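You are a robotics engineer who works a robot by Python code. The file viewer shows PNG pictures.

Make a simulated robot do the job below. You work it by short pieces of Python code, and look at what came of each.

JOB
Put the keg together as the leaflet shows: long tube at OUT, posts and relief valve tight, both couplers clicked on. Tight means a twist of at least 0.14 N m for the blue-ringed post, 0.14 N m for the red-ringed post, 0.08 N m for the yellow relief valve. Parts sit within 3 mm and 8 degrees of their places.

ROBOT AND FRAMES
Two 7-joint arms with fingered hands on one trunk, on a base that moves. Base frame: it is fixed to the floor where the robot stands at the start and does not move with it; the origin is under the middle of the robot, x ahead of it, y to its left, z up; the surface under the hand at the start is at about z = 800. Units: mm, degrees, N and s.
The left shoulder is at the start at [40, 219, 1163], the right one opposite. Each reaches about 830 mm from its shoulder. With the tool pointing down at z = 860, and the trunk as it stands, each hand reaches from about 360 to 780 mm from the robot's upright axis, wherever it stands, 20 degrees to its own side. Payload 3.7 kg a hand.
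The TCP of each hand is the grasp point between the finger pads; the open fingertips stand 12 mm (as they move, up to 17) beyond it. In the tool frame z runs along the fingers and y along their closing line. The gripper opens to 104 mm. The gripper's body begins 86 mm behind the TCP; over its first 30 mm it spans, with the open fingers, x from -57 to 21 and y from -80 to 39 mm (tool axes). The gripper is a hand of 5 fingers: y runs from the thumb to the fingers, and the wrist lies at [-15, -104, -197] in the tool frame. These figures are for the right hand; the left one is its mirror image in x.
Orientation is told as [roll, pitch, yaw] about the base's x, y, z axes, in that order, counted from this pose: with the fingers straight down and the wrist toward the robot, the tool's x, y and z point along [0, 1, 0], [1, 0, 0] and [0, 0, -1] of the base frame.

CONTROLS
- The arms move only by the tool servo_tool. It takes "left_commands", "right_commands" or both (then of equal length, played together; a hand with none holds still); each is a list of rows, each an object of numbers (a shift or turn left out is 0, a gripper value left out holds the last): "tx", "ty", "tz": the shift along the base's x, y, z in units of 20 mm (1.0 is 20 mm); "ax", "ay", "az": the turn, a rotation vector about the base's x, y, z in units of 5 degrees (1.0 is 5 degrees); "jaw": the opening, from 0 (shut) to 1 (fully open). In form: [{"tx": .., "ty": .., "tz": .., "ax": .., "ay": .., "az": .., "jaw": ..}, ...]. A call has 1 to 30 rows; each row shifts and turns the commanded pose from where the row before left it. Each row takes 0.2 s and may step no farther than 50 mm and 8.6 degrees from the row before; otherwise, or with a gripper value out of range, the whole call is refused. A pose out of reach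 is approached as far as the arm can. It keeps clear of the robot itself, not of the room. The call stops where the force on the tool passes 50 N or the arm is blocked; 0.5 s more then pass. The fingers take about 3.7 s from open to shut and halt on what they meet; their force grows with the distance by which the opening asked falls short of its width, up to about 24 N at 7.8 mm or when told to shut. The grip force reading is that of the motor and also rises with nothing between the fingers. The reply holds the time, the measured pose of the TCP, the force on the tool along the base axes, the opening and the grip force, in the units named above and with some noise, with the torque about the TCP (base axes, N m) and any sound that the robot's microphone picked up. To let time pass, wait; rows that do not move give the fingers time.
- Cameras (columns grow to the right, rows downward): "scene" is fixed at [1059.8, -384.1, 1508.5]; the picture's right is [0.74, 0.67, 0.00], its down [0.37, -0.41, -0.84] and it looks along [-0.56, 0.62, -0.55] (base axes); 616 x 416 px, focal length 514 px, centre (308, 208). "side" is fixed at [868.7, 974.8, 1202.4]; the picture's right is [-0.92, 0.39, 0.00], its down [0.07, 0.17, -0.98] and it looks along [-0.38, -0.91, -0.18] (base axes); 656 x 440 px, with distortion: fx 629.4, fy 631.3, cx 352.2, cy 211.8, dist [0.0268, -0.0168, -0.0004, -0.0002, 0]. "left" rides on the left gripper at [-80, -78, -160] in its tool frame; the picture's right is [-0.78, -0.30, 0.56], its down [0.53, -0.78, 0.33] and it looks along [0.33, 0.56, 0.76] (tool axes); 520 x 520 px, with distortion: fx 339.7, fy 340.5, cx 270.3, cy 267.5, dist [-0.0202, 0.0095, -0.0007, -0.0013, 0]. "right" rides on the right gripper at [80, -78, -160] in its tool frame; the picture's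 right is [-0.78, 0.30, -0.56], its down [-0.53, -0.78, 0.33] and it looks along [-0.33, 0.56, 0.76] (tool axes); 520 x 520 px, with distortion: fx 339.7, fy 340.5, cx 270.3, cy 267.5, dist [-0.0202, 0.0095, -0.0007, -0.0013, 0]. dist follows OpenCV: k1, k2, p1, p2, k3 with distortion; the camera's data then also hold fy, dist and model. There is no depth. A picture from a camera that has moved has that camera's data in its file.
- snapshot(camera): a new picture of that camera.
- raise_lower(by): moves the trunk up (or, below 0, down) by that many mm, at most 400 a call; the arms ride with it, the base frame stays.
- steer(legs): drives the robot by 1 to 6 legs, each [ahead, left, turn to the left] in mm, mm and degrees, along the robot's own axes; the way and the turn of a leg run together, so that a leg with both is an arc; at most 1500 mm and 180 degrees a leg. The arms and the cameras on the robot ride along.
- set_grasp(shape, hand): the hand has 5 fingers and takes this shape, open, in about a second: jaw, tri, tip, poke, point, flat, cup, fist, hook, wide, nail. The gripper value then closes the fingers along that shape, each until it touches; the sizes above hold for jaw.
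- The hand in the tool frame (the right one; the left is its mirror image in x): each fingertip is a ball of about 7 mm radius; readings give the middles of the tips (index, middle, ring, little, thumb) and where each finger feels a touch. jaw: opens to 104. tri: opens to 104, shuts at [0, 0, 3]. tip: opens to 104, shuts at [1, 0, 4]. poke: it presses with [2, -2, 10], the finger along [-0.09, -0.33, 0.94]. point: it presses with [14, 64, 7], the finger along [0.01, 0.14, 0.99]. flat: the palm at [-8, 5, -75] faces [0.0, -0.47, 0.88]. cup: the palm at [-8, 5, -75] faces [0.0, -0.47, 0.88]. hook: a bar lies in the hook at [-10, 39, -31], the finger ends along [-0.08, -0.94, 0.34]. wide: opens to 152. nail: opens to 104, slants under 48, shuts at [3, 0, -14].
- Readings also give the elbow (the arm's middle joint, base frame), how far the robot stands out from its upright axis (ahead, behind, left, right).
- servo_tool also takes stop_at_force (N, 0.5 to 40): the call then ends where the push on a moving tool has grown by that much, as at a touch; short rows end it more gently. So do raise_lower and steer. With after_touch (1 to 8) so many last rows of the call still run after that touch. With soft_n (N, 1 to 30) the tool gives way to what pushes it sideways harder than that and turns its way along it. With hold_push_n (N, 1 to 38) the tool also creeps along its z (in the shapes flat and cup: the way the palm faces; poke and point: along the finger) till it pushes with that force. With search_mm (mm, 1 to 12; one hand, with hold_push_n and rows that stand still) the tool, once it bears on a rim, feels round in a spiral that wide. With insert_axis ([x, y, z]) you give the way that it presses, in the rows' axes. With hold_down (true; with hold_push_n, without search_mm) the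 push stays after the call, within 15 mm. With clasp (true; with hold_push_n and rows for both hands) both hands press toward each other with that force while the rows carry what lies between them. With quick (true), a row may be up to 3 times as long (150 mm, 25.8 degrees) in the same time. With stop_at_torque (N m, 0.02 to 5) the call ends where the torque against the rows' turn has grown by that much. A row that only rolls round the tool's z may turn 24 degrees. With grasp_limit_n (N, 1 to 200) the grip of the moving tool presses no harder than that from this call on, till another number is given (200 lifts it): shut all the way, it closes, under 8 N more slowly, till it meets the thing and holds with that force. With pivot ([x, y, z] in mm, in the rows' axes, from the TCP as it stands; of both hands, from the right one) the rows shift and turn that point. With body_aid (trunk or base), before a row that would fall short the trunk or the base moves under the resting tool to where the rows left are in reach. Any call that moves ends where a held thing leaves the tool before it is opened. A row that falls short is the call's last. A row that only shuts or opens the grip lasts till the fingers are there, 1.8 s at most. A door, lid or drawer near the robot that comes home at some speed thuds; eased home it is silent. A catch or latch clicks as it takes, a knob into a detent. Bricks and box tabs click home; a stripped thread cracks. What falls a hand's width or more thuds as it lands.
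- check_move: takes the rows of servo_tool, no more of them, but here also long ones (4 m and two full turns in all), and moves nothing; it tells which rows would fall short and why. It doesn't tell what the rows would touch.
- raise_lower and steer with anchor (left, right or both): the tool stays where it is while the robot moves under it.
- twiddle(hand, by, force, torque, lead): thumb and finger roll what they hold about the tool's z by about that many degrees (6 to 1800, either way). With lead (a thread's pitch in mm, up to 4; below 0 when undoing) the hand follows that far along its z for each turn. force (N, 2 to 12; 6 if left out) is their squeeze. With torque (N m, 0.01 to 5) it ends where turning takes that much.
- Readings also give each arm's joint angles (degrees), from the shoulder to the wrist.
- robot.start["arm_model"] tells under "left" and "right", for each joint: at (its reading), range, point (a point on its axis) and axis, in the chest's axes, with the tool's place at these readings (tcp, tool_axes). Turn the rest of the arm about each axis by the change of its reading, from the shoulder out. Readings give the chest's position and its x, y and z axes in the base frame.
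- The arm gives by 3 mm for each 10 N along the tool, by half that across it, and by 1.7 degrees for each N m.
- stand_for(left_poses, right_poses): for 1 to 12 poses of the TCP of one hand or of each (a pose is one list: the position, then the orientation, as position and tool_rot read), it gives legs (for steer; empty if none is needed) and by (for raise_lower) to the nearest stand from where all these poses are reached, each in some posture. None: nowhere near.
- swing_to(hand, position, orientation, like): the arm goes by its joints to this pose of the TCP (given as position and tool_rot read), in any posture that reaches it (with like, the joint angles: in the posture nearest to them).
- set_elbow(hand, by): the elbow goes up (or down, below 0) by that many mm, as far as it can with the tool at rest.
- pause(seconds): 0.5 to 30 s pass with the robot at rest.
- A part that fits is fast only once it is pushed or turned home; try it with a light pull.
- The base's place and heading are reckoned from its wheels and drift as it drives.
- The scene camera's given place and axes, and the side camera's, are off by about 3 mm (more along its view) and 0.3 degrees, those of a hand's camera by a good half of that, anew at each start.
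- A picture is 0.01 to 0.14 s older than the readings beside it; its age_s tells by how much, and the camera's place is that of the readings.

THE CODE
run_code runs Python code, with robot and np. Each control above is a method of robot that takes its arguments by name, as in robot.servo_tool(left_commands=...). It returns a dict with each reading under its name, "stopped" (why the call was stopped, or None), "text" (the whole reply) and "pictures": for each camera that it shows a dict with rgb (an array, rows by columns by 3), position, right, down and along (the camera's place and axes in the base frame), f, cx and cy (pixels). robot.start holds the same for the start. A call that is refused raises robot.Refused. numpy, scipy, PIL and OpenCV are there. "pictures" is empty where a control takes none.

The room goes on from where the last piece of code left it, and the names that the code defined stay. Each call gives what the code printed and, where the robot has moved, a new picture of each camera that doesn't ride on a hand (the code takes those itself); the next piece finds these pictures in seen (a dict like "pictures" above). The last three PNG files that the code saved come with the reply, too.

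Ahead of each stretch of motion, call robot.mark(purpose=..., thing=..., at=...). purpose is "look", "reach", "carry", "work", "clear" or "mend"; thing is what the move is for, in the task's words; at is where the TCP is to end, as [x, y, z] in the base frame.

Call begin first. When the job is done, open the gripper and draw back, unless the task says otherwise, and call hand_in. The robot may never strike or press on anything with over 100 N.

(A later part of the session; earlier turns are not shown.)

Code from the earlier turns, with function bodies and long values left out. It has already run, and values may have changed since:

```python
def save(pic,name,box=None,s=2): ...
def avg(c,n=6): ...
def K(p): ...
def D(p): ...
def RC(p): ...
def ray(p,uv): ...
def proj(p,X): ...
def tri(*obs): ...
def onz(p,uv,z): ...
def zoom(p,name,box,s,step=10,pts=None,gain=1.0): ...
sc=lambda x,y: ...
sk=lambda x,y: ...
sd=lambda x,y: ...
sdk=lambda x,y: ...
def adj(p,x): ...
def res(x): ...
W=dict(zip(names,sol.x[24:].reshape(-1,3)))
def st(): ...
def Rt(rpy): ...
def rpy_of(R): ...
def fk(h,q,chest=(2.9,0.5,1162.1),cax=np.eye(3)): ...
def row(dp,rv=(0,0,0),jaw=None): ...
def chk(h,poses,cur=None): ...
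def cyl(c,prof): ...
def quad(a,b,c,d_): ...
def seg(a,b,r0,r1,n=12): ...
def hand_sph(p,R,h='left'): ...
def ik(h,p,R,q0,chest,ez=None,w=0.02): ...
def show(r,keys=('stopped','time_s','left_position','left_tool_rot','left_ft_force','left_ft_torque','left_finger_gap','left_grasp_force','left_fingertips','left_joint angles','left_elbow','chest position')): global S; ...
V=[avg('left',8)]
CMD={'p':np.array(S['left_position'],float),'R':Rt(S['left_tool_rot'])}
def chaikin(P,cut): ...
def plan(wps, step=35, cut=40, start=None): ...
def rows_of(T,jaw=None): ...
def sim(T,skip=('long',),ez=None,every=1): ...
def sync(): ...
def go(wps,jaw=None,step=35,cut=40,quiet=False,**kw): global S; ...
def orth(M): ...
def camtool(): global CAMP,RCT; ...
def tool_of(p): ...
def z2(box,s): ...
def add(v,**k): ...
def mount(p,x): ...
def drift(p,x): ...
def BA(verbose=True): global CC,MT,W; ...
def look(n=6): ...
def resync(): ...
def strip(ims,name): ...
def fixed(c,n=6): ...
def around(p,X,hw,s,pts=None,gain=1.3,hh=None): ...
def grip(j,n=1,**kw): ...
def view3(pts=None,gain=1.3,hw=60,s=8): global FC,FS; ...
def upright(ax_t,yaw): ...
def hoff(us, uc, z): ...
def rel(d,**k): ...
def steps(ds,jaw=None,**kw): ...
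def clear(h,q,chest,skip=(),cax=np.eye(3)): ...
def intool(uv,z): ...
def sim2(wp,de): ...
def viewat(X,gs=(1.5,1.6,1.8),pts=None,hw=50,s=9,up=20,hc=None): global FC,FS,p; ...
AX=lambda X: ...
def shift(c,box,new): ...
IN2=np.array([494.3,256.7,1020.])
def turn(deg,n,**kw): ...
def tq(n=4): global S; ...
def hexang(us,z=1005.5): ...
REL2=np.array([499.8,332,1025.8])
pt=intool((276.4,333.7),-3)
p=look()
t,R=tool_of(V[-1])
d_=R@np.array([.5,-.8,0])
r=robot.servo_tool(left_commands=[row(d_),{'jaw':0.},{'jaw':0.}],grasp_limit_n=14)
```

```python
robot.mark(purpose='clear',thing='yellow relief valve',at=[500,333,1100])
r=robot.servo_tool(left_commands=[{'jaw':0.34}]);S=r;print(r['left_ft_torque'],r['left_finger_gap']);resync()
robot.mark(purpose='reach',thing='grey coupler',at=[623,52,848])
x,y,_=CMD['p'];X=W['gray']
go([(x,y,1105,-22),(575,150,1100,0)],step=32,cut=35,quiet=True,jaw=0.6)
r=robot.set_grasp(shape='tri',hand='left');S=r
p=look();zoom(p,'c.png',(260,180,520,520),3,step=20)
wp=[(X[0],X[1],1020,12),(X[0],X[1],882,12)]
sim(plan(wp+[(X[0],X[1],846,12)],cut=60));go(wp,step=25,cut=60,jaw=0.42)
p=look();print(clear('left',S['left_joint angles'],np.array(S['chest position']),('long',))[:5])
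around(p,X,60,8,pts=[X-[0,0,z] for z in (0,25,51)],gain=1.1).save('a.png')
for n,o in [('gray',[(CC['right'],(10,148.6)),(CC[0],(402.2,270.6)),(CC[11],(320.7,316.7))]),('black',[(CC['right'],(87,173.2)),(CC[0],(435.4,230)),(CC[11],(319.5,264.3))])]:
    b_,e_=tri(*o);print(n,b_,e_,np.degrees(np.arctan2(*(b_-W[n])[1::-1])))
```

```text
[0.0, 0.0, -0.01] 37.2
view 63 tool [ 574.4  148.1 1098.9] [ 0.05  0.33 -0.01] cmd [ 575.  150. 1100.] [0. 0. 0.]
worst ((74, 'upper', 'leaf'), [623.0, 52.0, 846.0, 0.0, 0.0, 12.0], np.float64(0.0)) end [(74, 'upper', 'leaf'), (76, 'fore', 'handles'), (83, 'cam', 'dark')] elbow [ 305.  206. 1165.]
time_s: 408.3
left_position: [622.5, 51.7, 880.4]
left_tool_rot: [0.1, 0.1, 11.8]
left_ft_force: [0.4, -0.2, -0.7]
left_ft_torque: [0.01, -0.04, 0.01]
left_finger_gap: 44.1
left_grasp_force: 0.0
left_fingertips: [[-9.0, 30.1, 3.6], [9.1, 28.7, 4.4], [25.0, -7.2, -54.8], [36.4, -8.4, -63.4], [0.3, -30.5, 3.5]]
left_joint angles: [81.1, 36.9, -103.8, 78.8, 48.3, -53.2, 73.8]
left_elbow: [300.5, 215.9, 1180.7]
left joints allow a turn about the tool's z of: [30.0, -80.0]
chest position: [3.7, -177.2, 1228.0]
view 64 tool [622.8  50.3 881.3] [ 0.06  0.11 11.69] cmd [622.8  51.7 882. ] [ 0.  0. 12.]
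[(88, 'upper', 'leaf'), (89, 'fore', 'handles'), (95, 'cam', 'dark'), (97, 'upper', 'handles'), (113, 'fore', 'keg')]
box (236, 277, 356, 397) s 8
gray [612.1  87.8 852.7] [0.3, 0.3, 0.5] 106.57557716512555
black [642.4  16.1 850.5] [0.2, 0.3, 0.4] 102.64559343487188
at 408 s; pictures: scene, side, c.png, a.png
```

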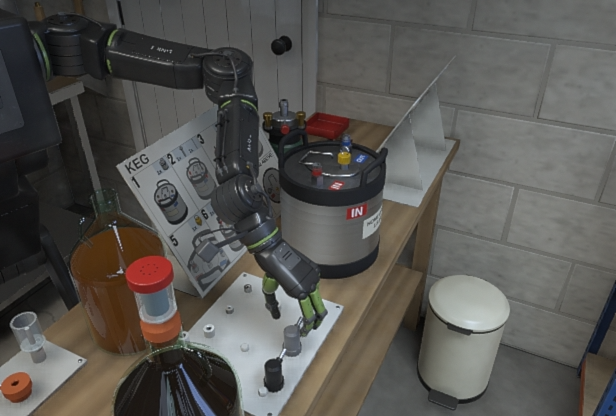

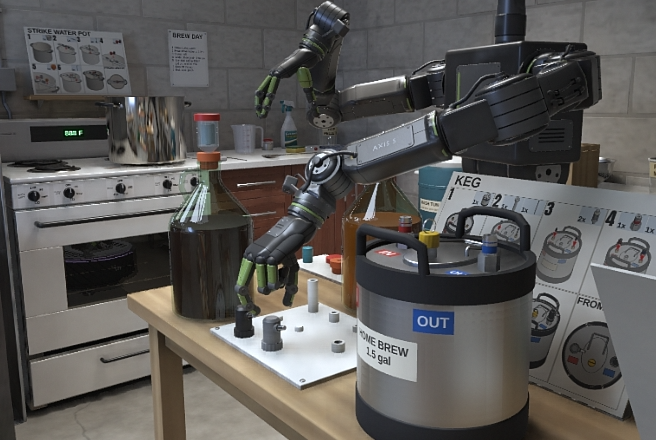

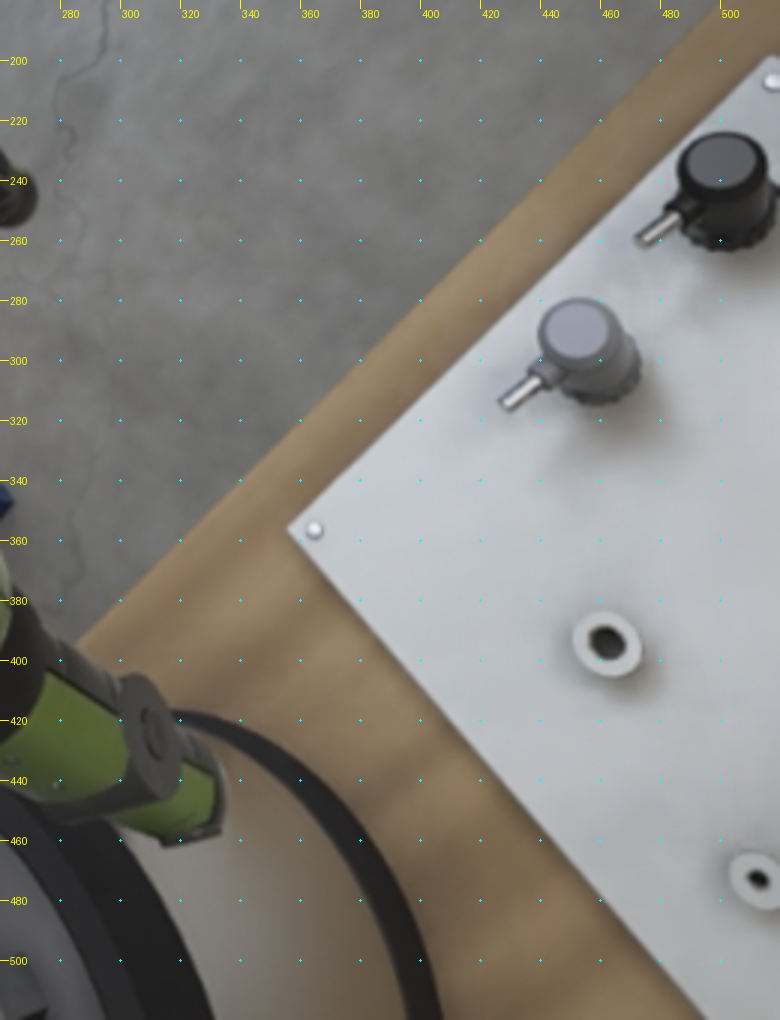

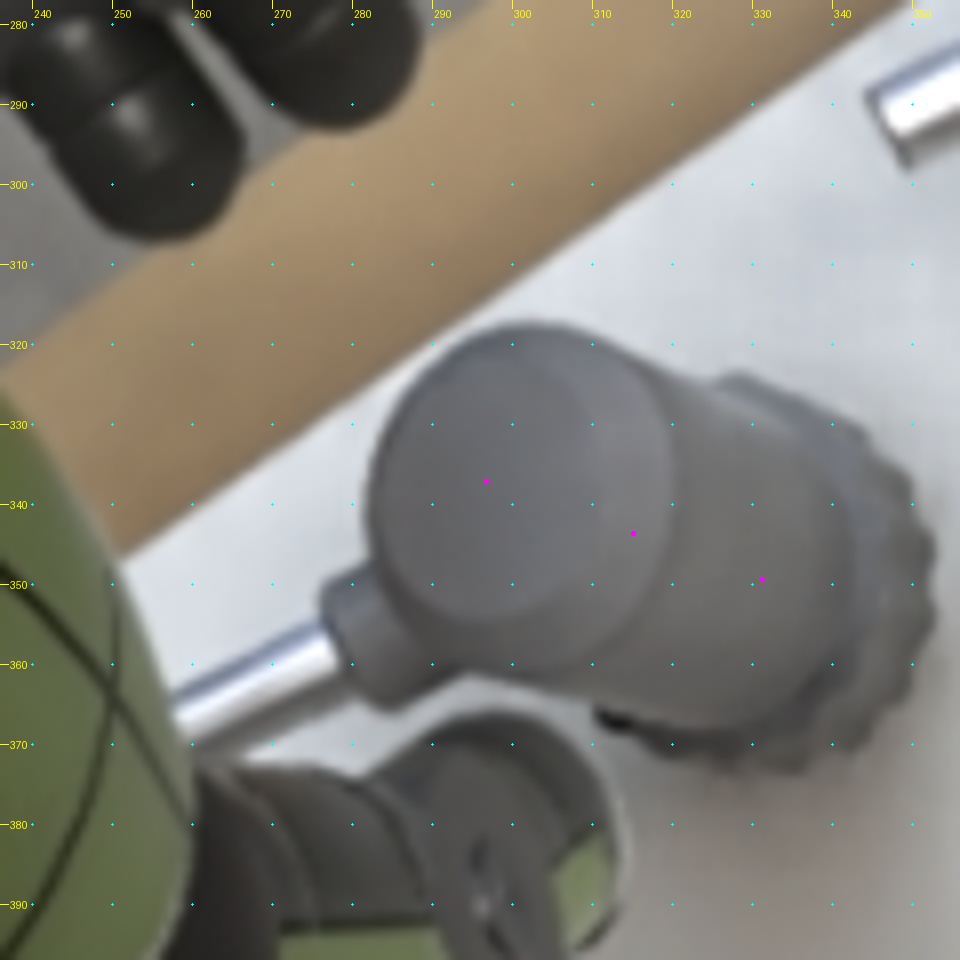

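```python
pt=intool((296.5,337.8),23);t,R=tool_of(V[-1]);d_=R@(pt-[0,.3,0]);d_[2]=-43;print(pt,d_)
rel(d_,step=14,stop_at_force=4,quiet=True)
p=look();around(p,tool_of(V[-1])[0],60,8).save('c.png')
grip(0,2,grasp_limit_n=14)
p=view3(gain=1.2)
```

```text
[ 1.5 -0.  23. ] [ -0.6465747    1.42092557 -43.        ]
view 65 tool [621.1  53.4 840.7] [ 0.08  0.16 11.69] cmd [622.2  53.1 839. ] [ 0.  0. 12.]
box (218, 269, 338, 389) s 8
time_s: 412.6
left_position: [620.8, 52.9, 839.9]
left_tool_rot: [0.0, 0.2, 11.8]
left_ft_force: [0.2, 0.6, 0.7]
left_mean force: [-0.01, 0.04, 0.26]
left_ft_torque: [0.01, -0.02, -0.02]
left_finger_gap: 20.4
left_grasp_force: 10.5
left_fingertips: [[-10.2, 15.8, 3.5], [9.3, 14.6, 3.9], [24.8, -6.7, -62.6], [36.1, -6.4, -68.2], [-0.4, -20.1, 3.0]]
left_touch: [[-7.7, 11.5, 4.4], [6.4, 10.5, 4.2], -, -, [-1.4, -14.2, 3.1]]
left_joint angles: [76.8, 34.8, -105.3, 74.3, 44.9, -48.8, 76.3]
left_elbow: [301.0, 208.0, 1163.2]
left joints allow a turn about the tool's z of: [30.0, -80.0]
chest position: [4.3, -178.5, 1230.0]
view 66 tool [621.5  52.9 840.3] [ 0.07  0.13 11.68] cmd [622.2  53.1 839. ] [ 0.  0. 12.]
box (218, 269, 338, 389) s 8
box (242, 288, 302, 368) s 10
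box (261, 295, 321, 375) s 10
at 413 s; pictures: scene, side, c.png, a.png, b.png
```

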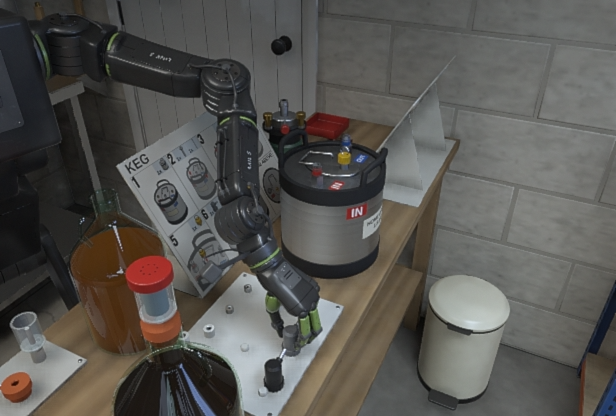

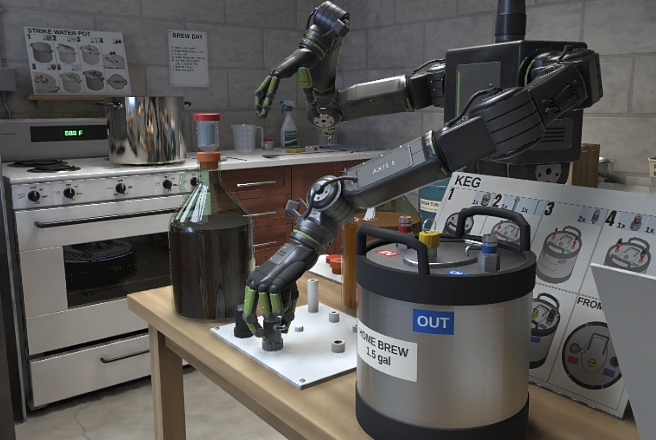

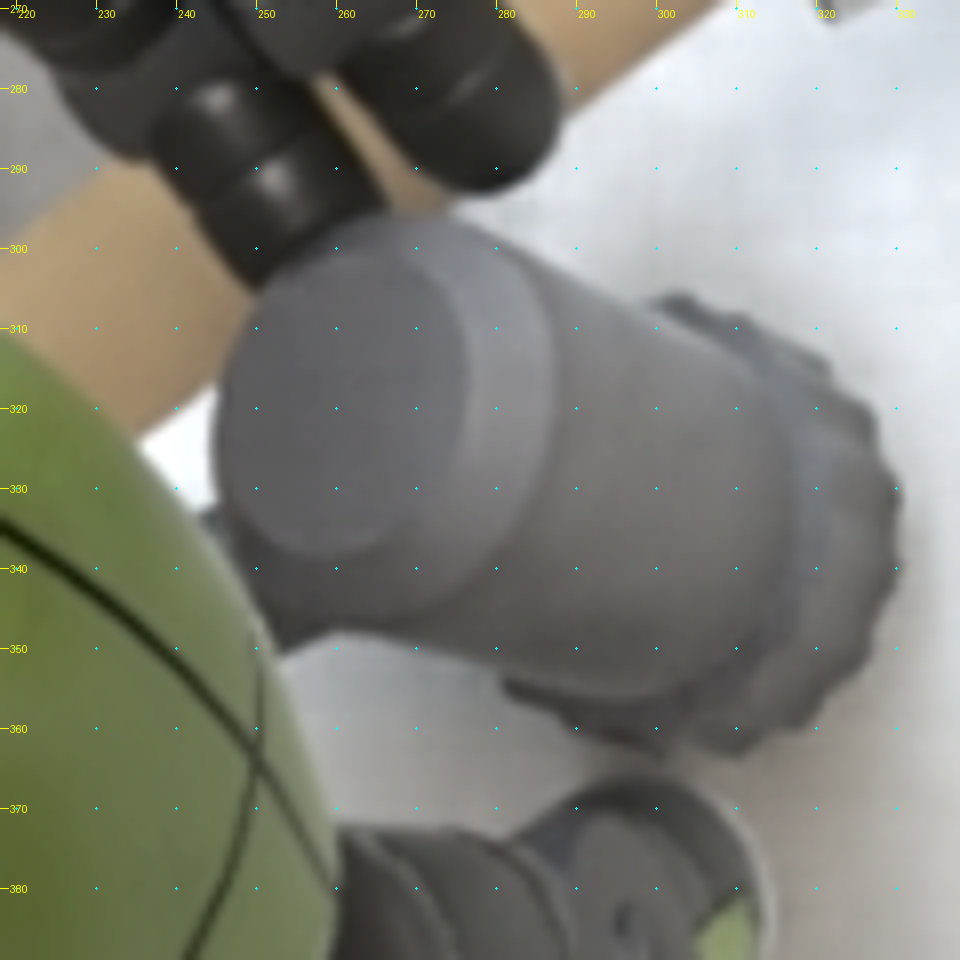

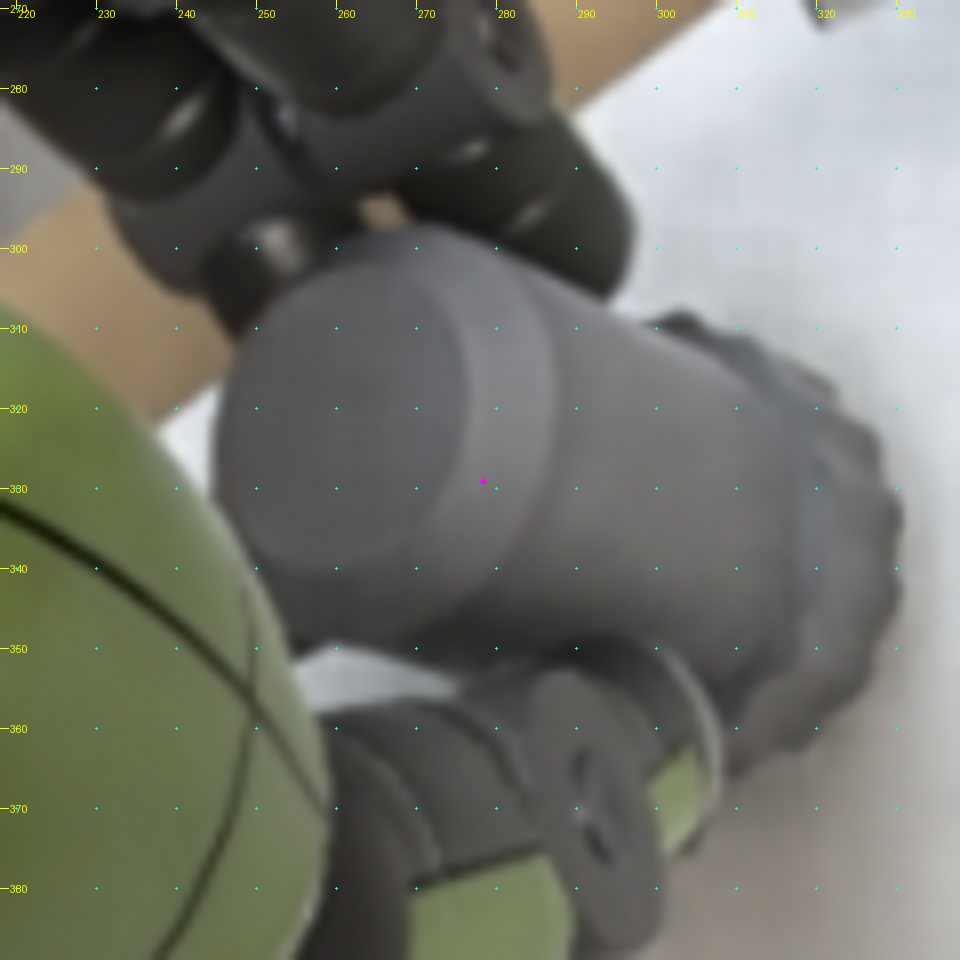

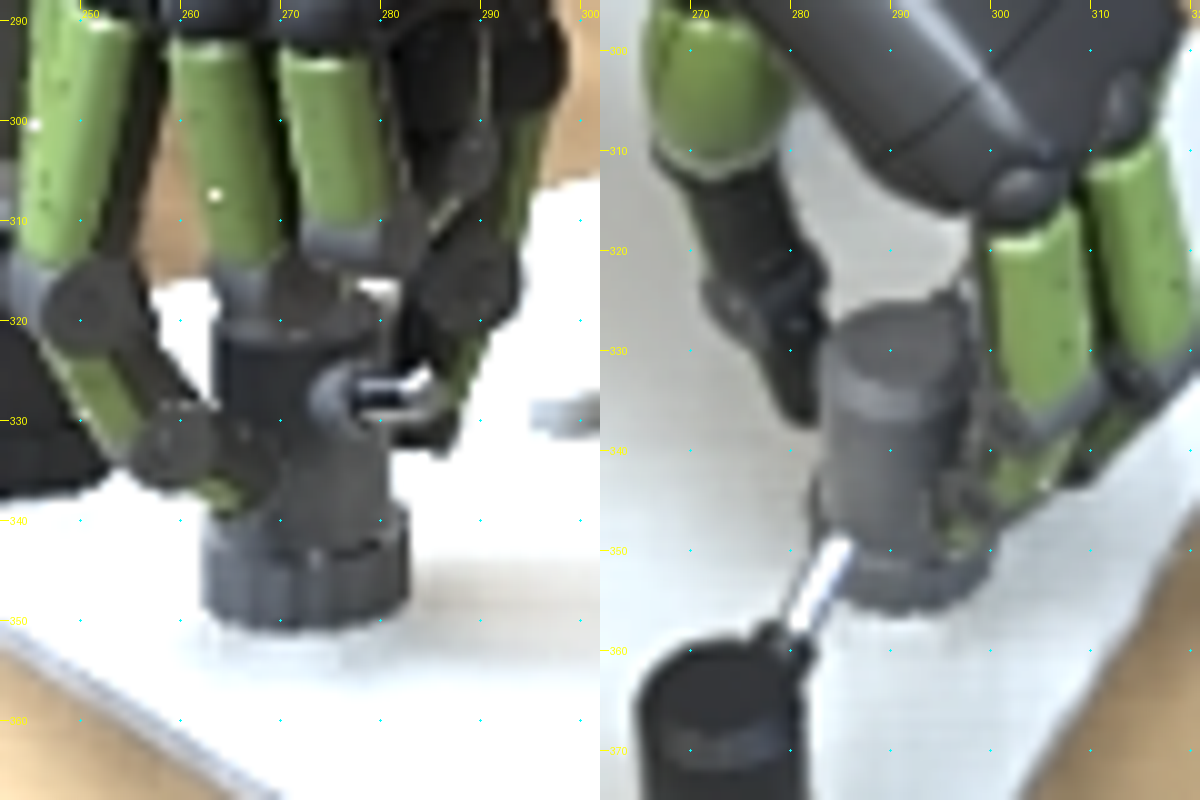

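```python
robot.mark(purpose='carry',thing='grey coupler',at=[495,257,1060])
pt=intool((260.6,321),-18);print(pt)
tg=IN2-Rt((0,0,11))@pt;x,y,_=CMD['p']
wp=[(x,y,900,12),(x-10,y+10,1030,12),(560,160,1120,11),(tg[0],tg[1],1115,11),(tg[0],tg[1],1086,11)]
sim(plan(wp));go(wp,step=30,cut=45)
viewat(IN2,gs=(1.2,1.7,1.8),pts=AX(IN2),up=35,hc=IN2+[0,0,35],hw=60,s=8)
```

```text
[ -0.6   0.5 -18. ]
worst ((73, 'fore', 'handles'), [622.0, 53.0, 839.0, 0.0, 0.0, 12.0], np.float64(0.0)) end [(82, 'fing', 'handles'), (111, 'fing', 'keg'), (114, 'palm', 'handles')] elbow [ 114.  349. 1243.]
time_s: 417.3
left_position: [492.1, 257.9, 1085.6]
left_tool_rot: [0.0, 0.0, 11.2]
left_ft_force: [0.0, 0.4, -0.1]
left_ft_torque: [-0.01, 0.0, 0.02]
left_finger_gap: 19.1
left_grasp_force: 14.4
left_fingertips: [[-7.9, 17.1, 3.7], [9.3, 14.6, 3.9], [24.4, -4.7, -65.5], [37.2, -5.2, -70.9], [0.0, -19.1, 3.0]]
left_touch: [[-6.6, 12.3, 4.2], [7.1, 11.6, 4.3], -, -, [-1.4, -14.5, 3.3]]
left_joint angles: [102.4, 79.9, -93.9, 104.1, 71.9, -67.6, 38.4]
left_elbow: [113.0, 351.3, 1242.1]
left joints allow a turn about the tool's z of: [130.0, -150.0]
chest position: [2.1, -176.3, 1228.2]
view 67 tool [ 493.7  258.  1085.1] [-0.04  0.04 11.33] cmd [ 493.7  257.2 1086. ] [ 0.  0. 11.]
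box (245, 277, 365, 397) s 8
box (380, 170, 430, 250) s 12
box (291, 120, 341, 200) s 12
at 417 s; pictures: scene, side, a.png, b.png
```

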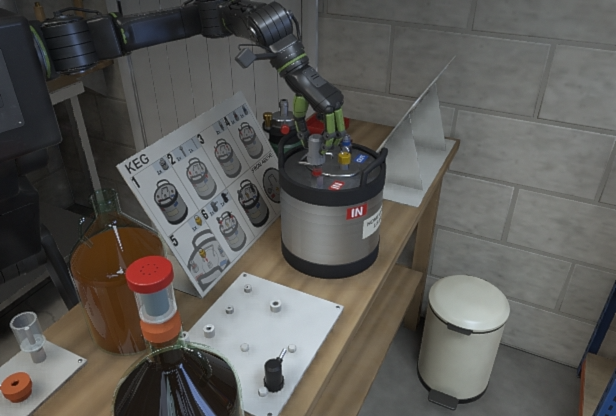

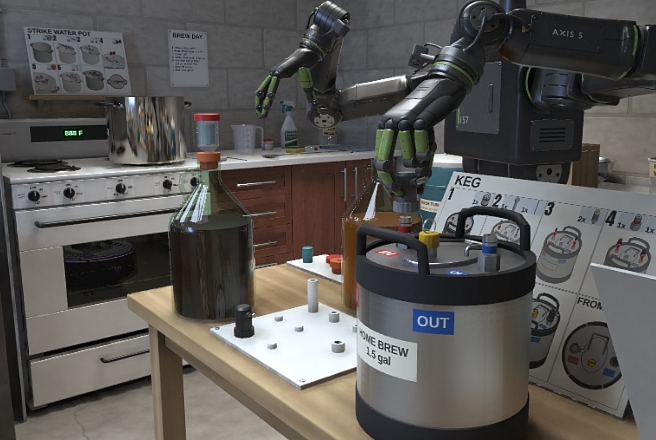

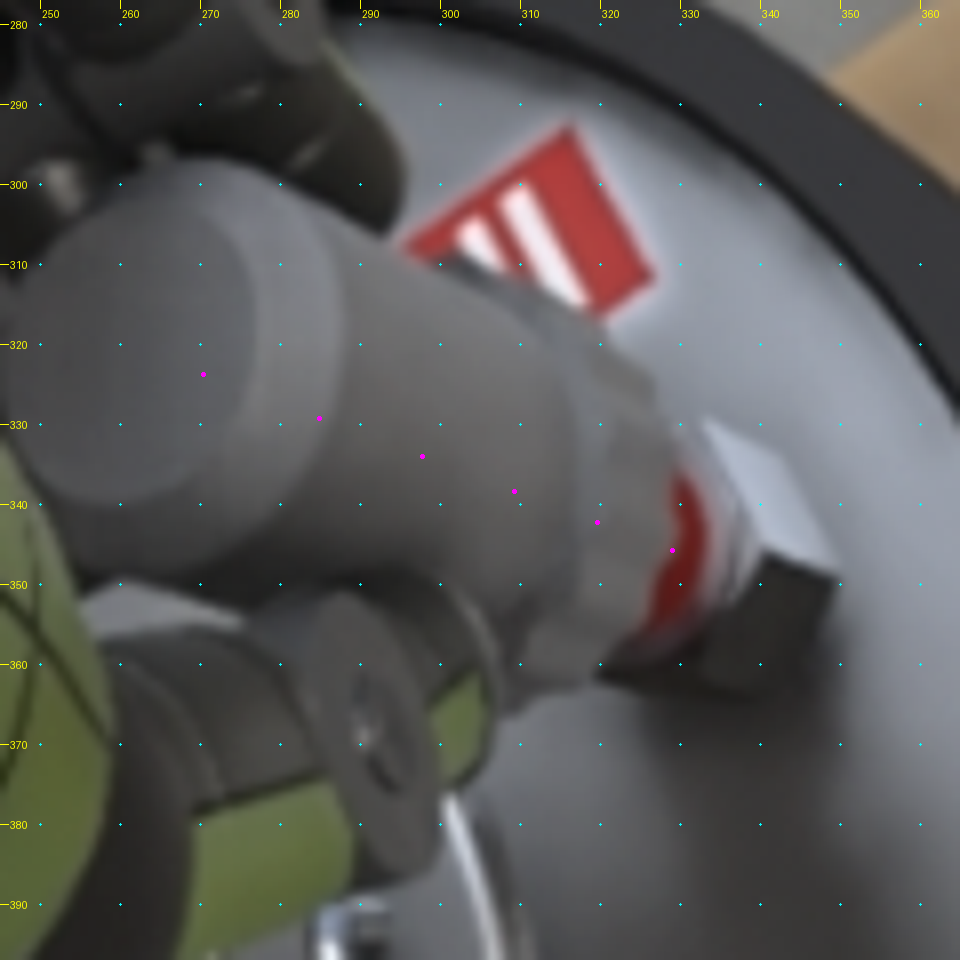

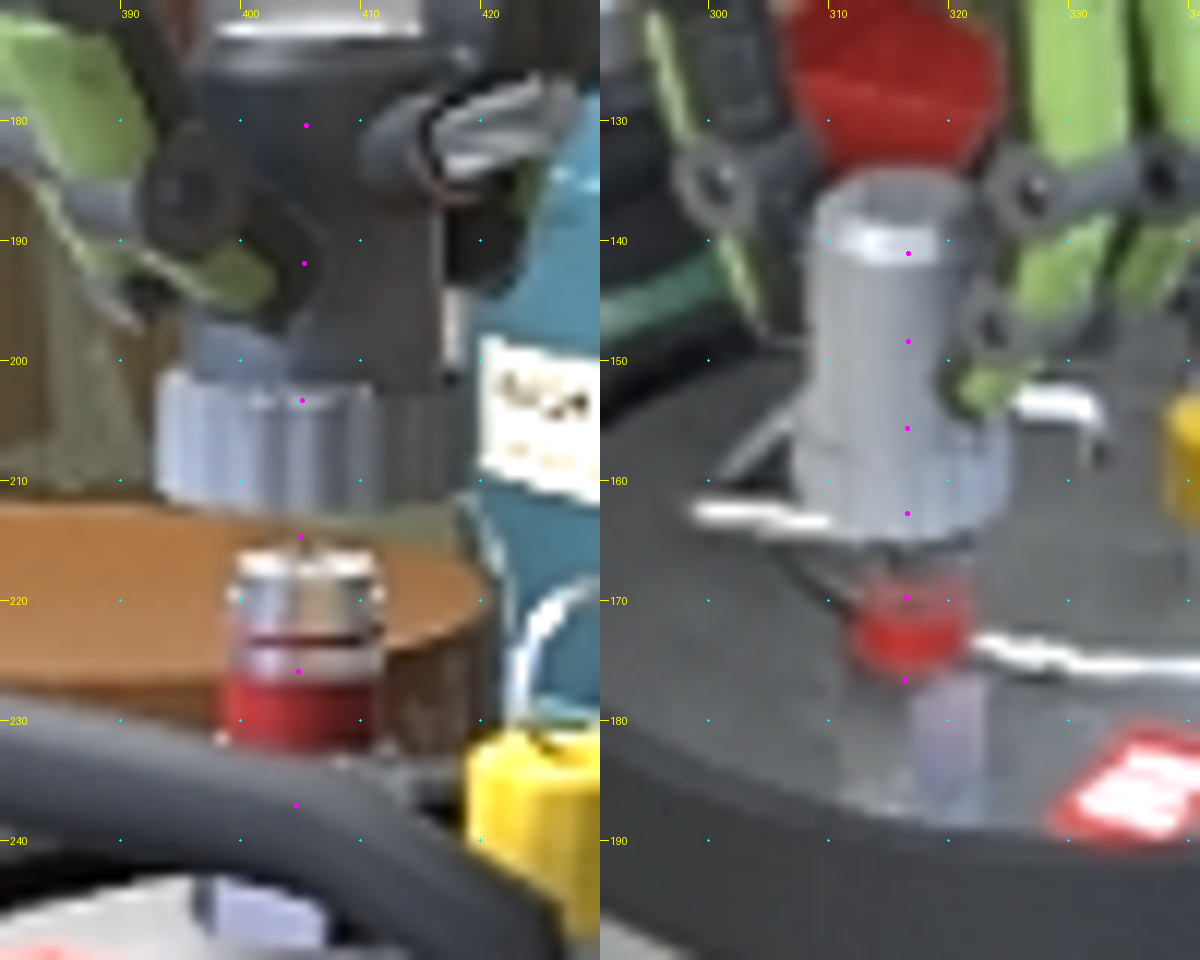

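```python
d_=hoff(405.5,316.7,1052)-hoff(406.2,316.1,1052);print(d_)
d_*=.8
steps([(d_[0],d_[1],-1.5),(0,0,-2)]+[(0,0,-1.5)]*3+[(0,0,-2)]*12,stop_at_force=4,grasp_limit_n=22)
viewat(IN2,gs=(1.2,1.7,1.8),pts=AX(IN2),up=25,hc=IN2+[0,0,25],hw=60,s=8)
```

```text
[1.205237   0.34380366]
time_s: 420.9
left_position: [493.6, 259.4, 1059.8]
left_tool_rot: [0.1, 0.1, 11.0]
left_ft_force: [0.2, 3.4, -1.3]
left_ft_torque: [0.03, 0.0, -0.01]
left_finger_gap: 16.3
left_grasp_force: 22.3
left_fingertips: [[-10.4, 15.9, 4.2], [8.0, 14.4, 4.3], [24.4, -4.7, -65.5], [37.2, -5.2, -70.9], [-0.5, -19.4, 2.7]]
left_touch: [[-8.8, 12.7, 4.0], [6.2, 10.5, 5.6], -, -, [-2.0, -14.4, 2.8]]
left_joint angles: [99.4, 80.4, -94.8, 104.3, 70.0, -64.0, 39.1]
left_elbow: [113.0, 352.8, 1238.8]
left joints allow a turn about the tool's z of: [130.0, -160.0]
chest position: [3.0, -175.4, 1228.6]
stopped in row 15 (left hand): the force on the tool changed by as much as was asked; the commanded pose now lies on the row's line, as far along as the tool got
view 68 tool [ 495.2  259.5 1060.9] [1.000e-02 1.000e-01 1.083e+01] cmd [ 495.2  259.5 1060.9] [1.000e-02 1.000e-01 1.083e+01]
box (236, 274, 356, 394) s 8
box (379, 178, 429, 258) s 12
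box (291, 125, 341, 205) s 12
at 421 s; pictures: scene, side, a.png, b.png
```

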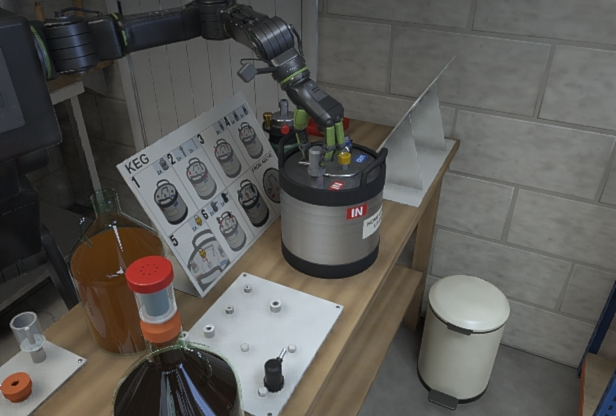

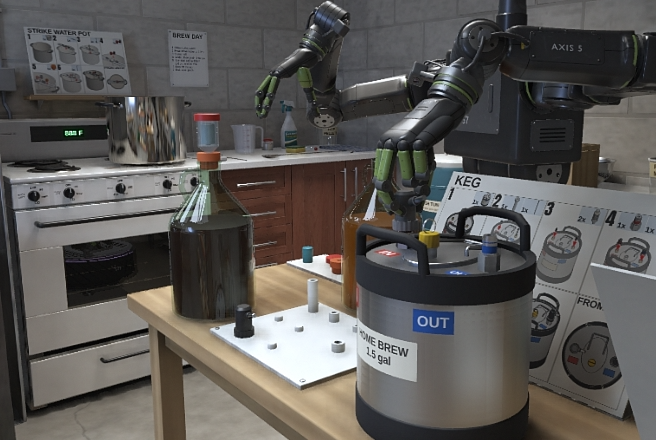

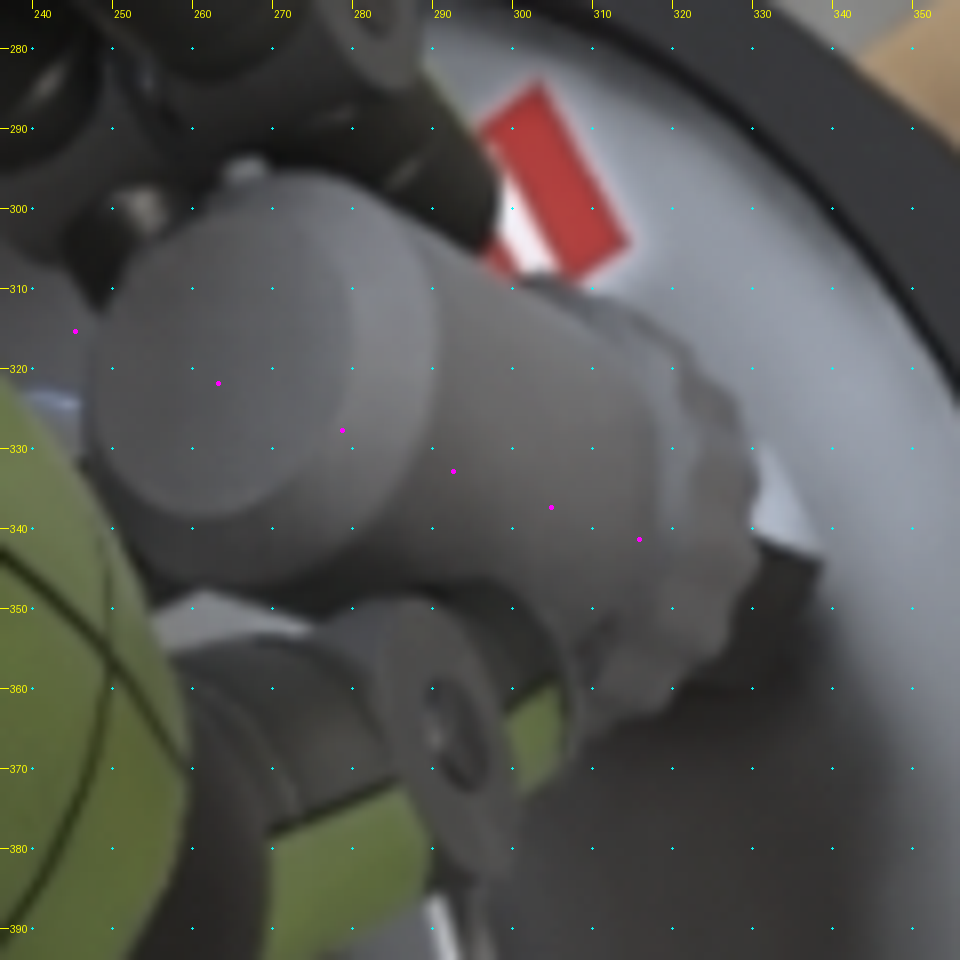

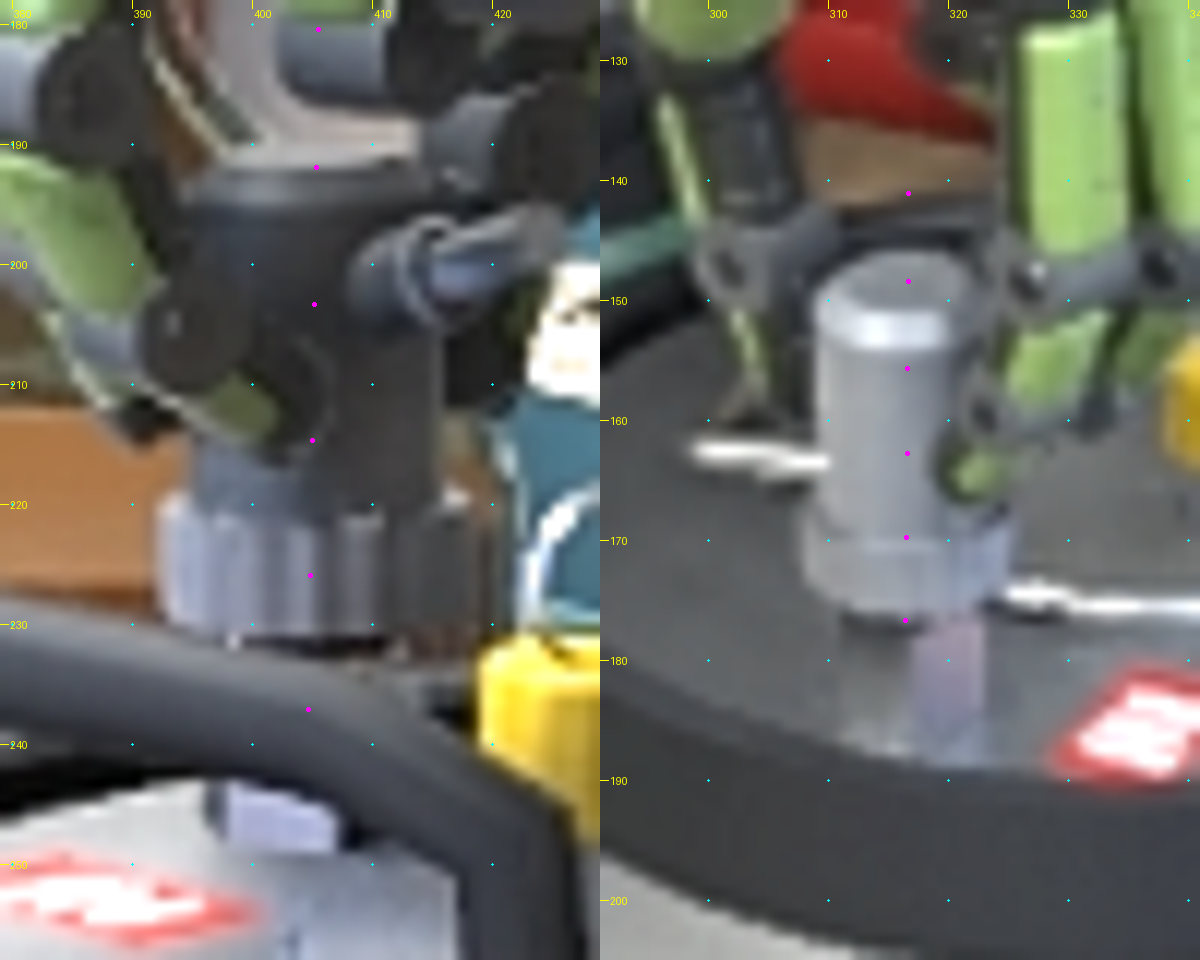

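```python
robot.mark(purpose='work',thing='grey coupler',at=[495,259,1057])
steps([(0,.4,-1)]*2+[(0,0,-1)]*10,stop_at_force=22)
viewat(IN2,gs=(1.2,1.7,1.8),pts=AX(IN2),up=25,hc=IN2+[0,0,25],hw=60,s=8)
```

```text
time_s: 423.6
left_position: [494.6, 260.6, 1055.6]
left_tool_rot: [0.1, -0.5, 10.9]
left_ft_force: [-1.5, 5.4, 12.7]
left_ft_torque: [0.02, 0.04, -0.02]
left_finger_gap: 17.7
left_grasp_force: 22.1
left_fingertips: [[-7.8, 14.5, 3.1], [9.4, 13.5, 3.2], [24.4, -4.7, -65.5], [37.2, -5.2, -70.9], [0.2, -19.6, 3.5]]
left_touch: [[-6.2, 12.2, 4.0], [7.9, 11.1, 3.8], -, -, [0.4, -15.4, 2.7]]
left_joint angles: [98.2, 80.3, -94.9, 104.0, 69.3, -62.4, 39.5]
left_elbow: [112.6, 351.4, 1237.9]
left joints allow a turn about the tool's z of: [130.0, -170.0]
chest position: [1.4, -177.0, 1229.0]
heard: snap
view 69 tool [ 494.5  258.4 1056.6] [-0.11 -0.43 10.82] cmd [ 495.2  260.3 1048.9] [1.000e-02 1.000e-01 1.083e+01]
box (231, 272, 351, 392) s 8
box (379, 178, 429, 258) s 12
box (291, 125, 341, 205) s 12
at 424 s; pictures: scene, side, a.png, b.png
```

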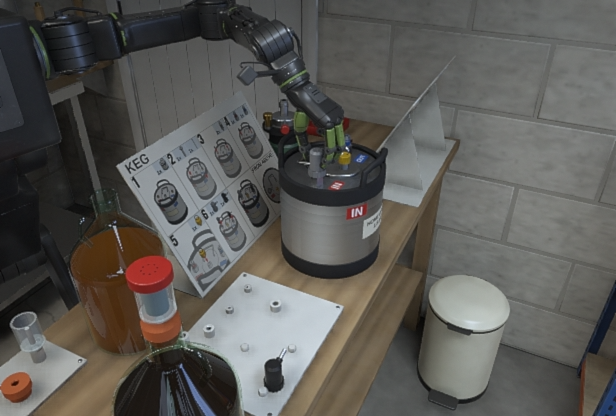

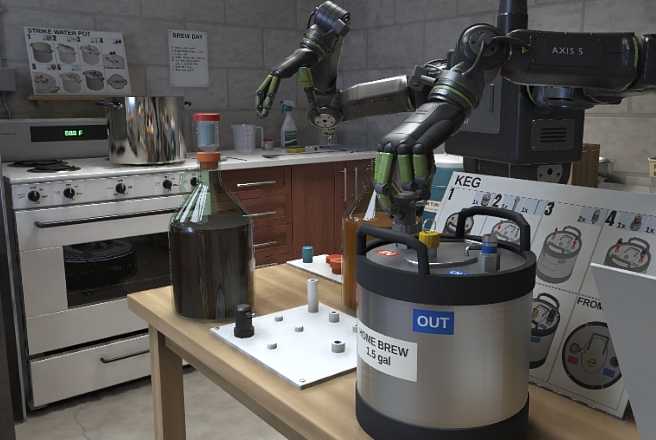

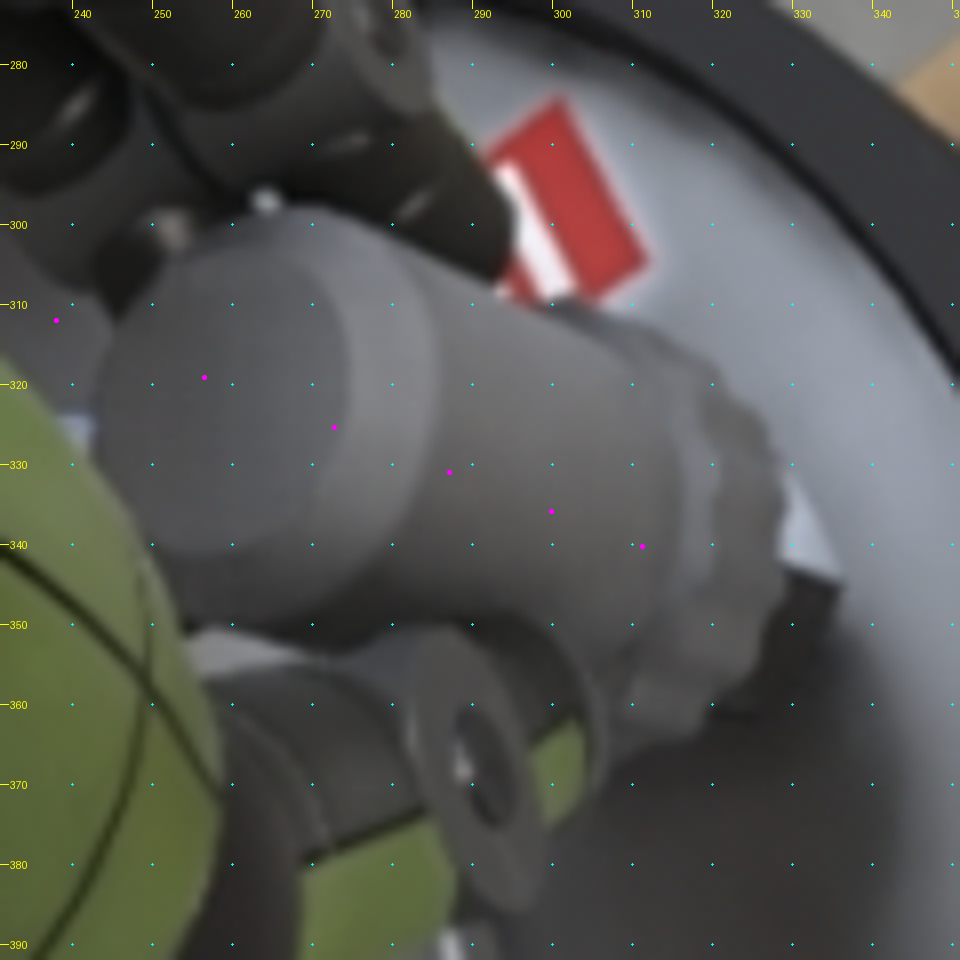

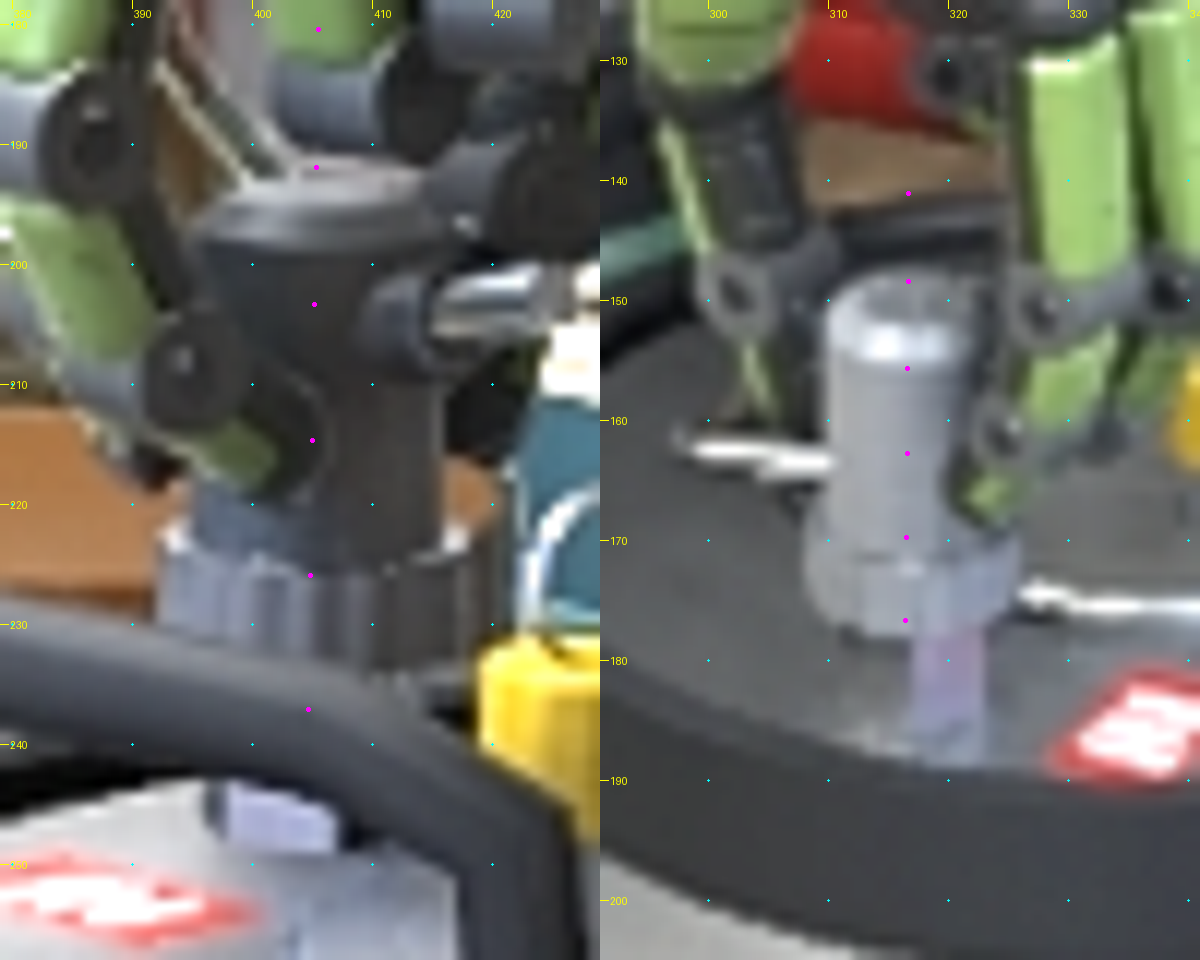

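```python
steps([(0,0,3),(0,0,3),(0,0,2),(0,0,1.5),(0,0,1),(0,0,1),(0,0,0),(0,0,0),(0,0,0)])
viewat(IN2,gs=(1.2,1.7,1.8),pts=AX(IN2),up=25,hc=IN2+[0,0,25],hw=60,s=8)
```

```text
time_s: 425.5
left_position: [493.4, 260.0, 1056.9]
left_tool_rot: [0.3, 0.2, 10.9]
left_ft_force: [3.3, 3.9, -6.4]
left_mean force: [2.51, 3.8, -5.14]
left_ft_torque: [0.0, -0.05, 0.0]
left_finger_gap: 17.7
left_grasp_force: 21.2
left_fingertips: [[-9.3, 15.6, 3.8], [9.2, 14.1, 3.7], [24.4, -4.7, -65.5], [37.2, -5.2, -70.9], [0.2, -19.6, 3.5]]
left_touch: [[-7.2, 12.1, 3.7], [7.1, 9.7, 4.0], -, -, [-1.5, -13.5, 2.7]]
left_joint angles: [98.5, 80.4, -94.4, 104.5, 69.7, -63.8, 39.3]
left_elbow: [110.2, 348.3, 1241.4]
left joints allow a turn about the tool's z of: [130.0, -170.0]
chest position: [4.2, -175.3, 1228.5]
view 70 tool [ 492.9  260.2 1058.5] [ 0.15  0.25 10.87] cmd [ 495.2  260.3 1060.4] [1.000e-02 1.000e-01 1.083e+01]
box (235, 269, 355, 389) s 8
box (379, 178, 429, 258) s 12
box (291, 125, 341, 205) s 12
at 426 s; pictures: scene, side, a.png, b.png
```

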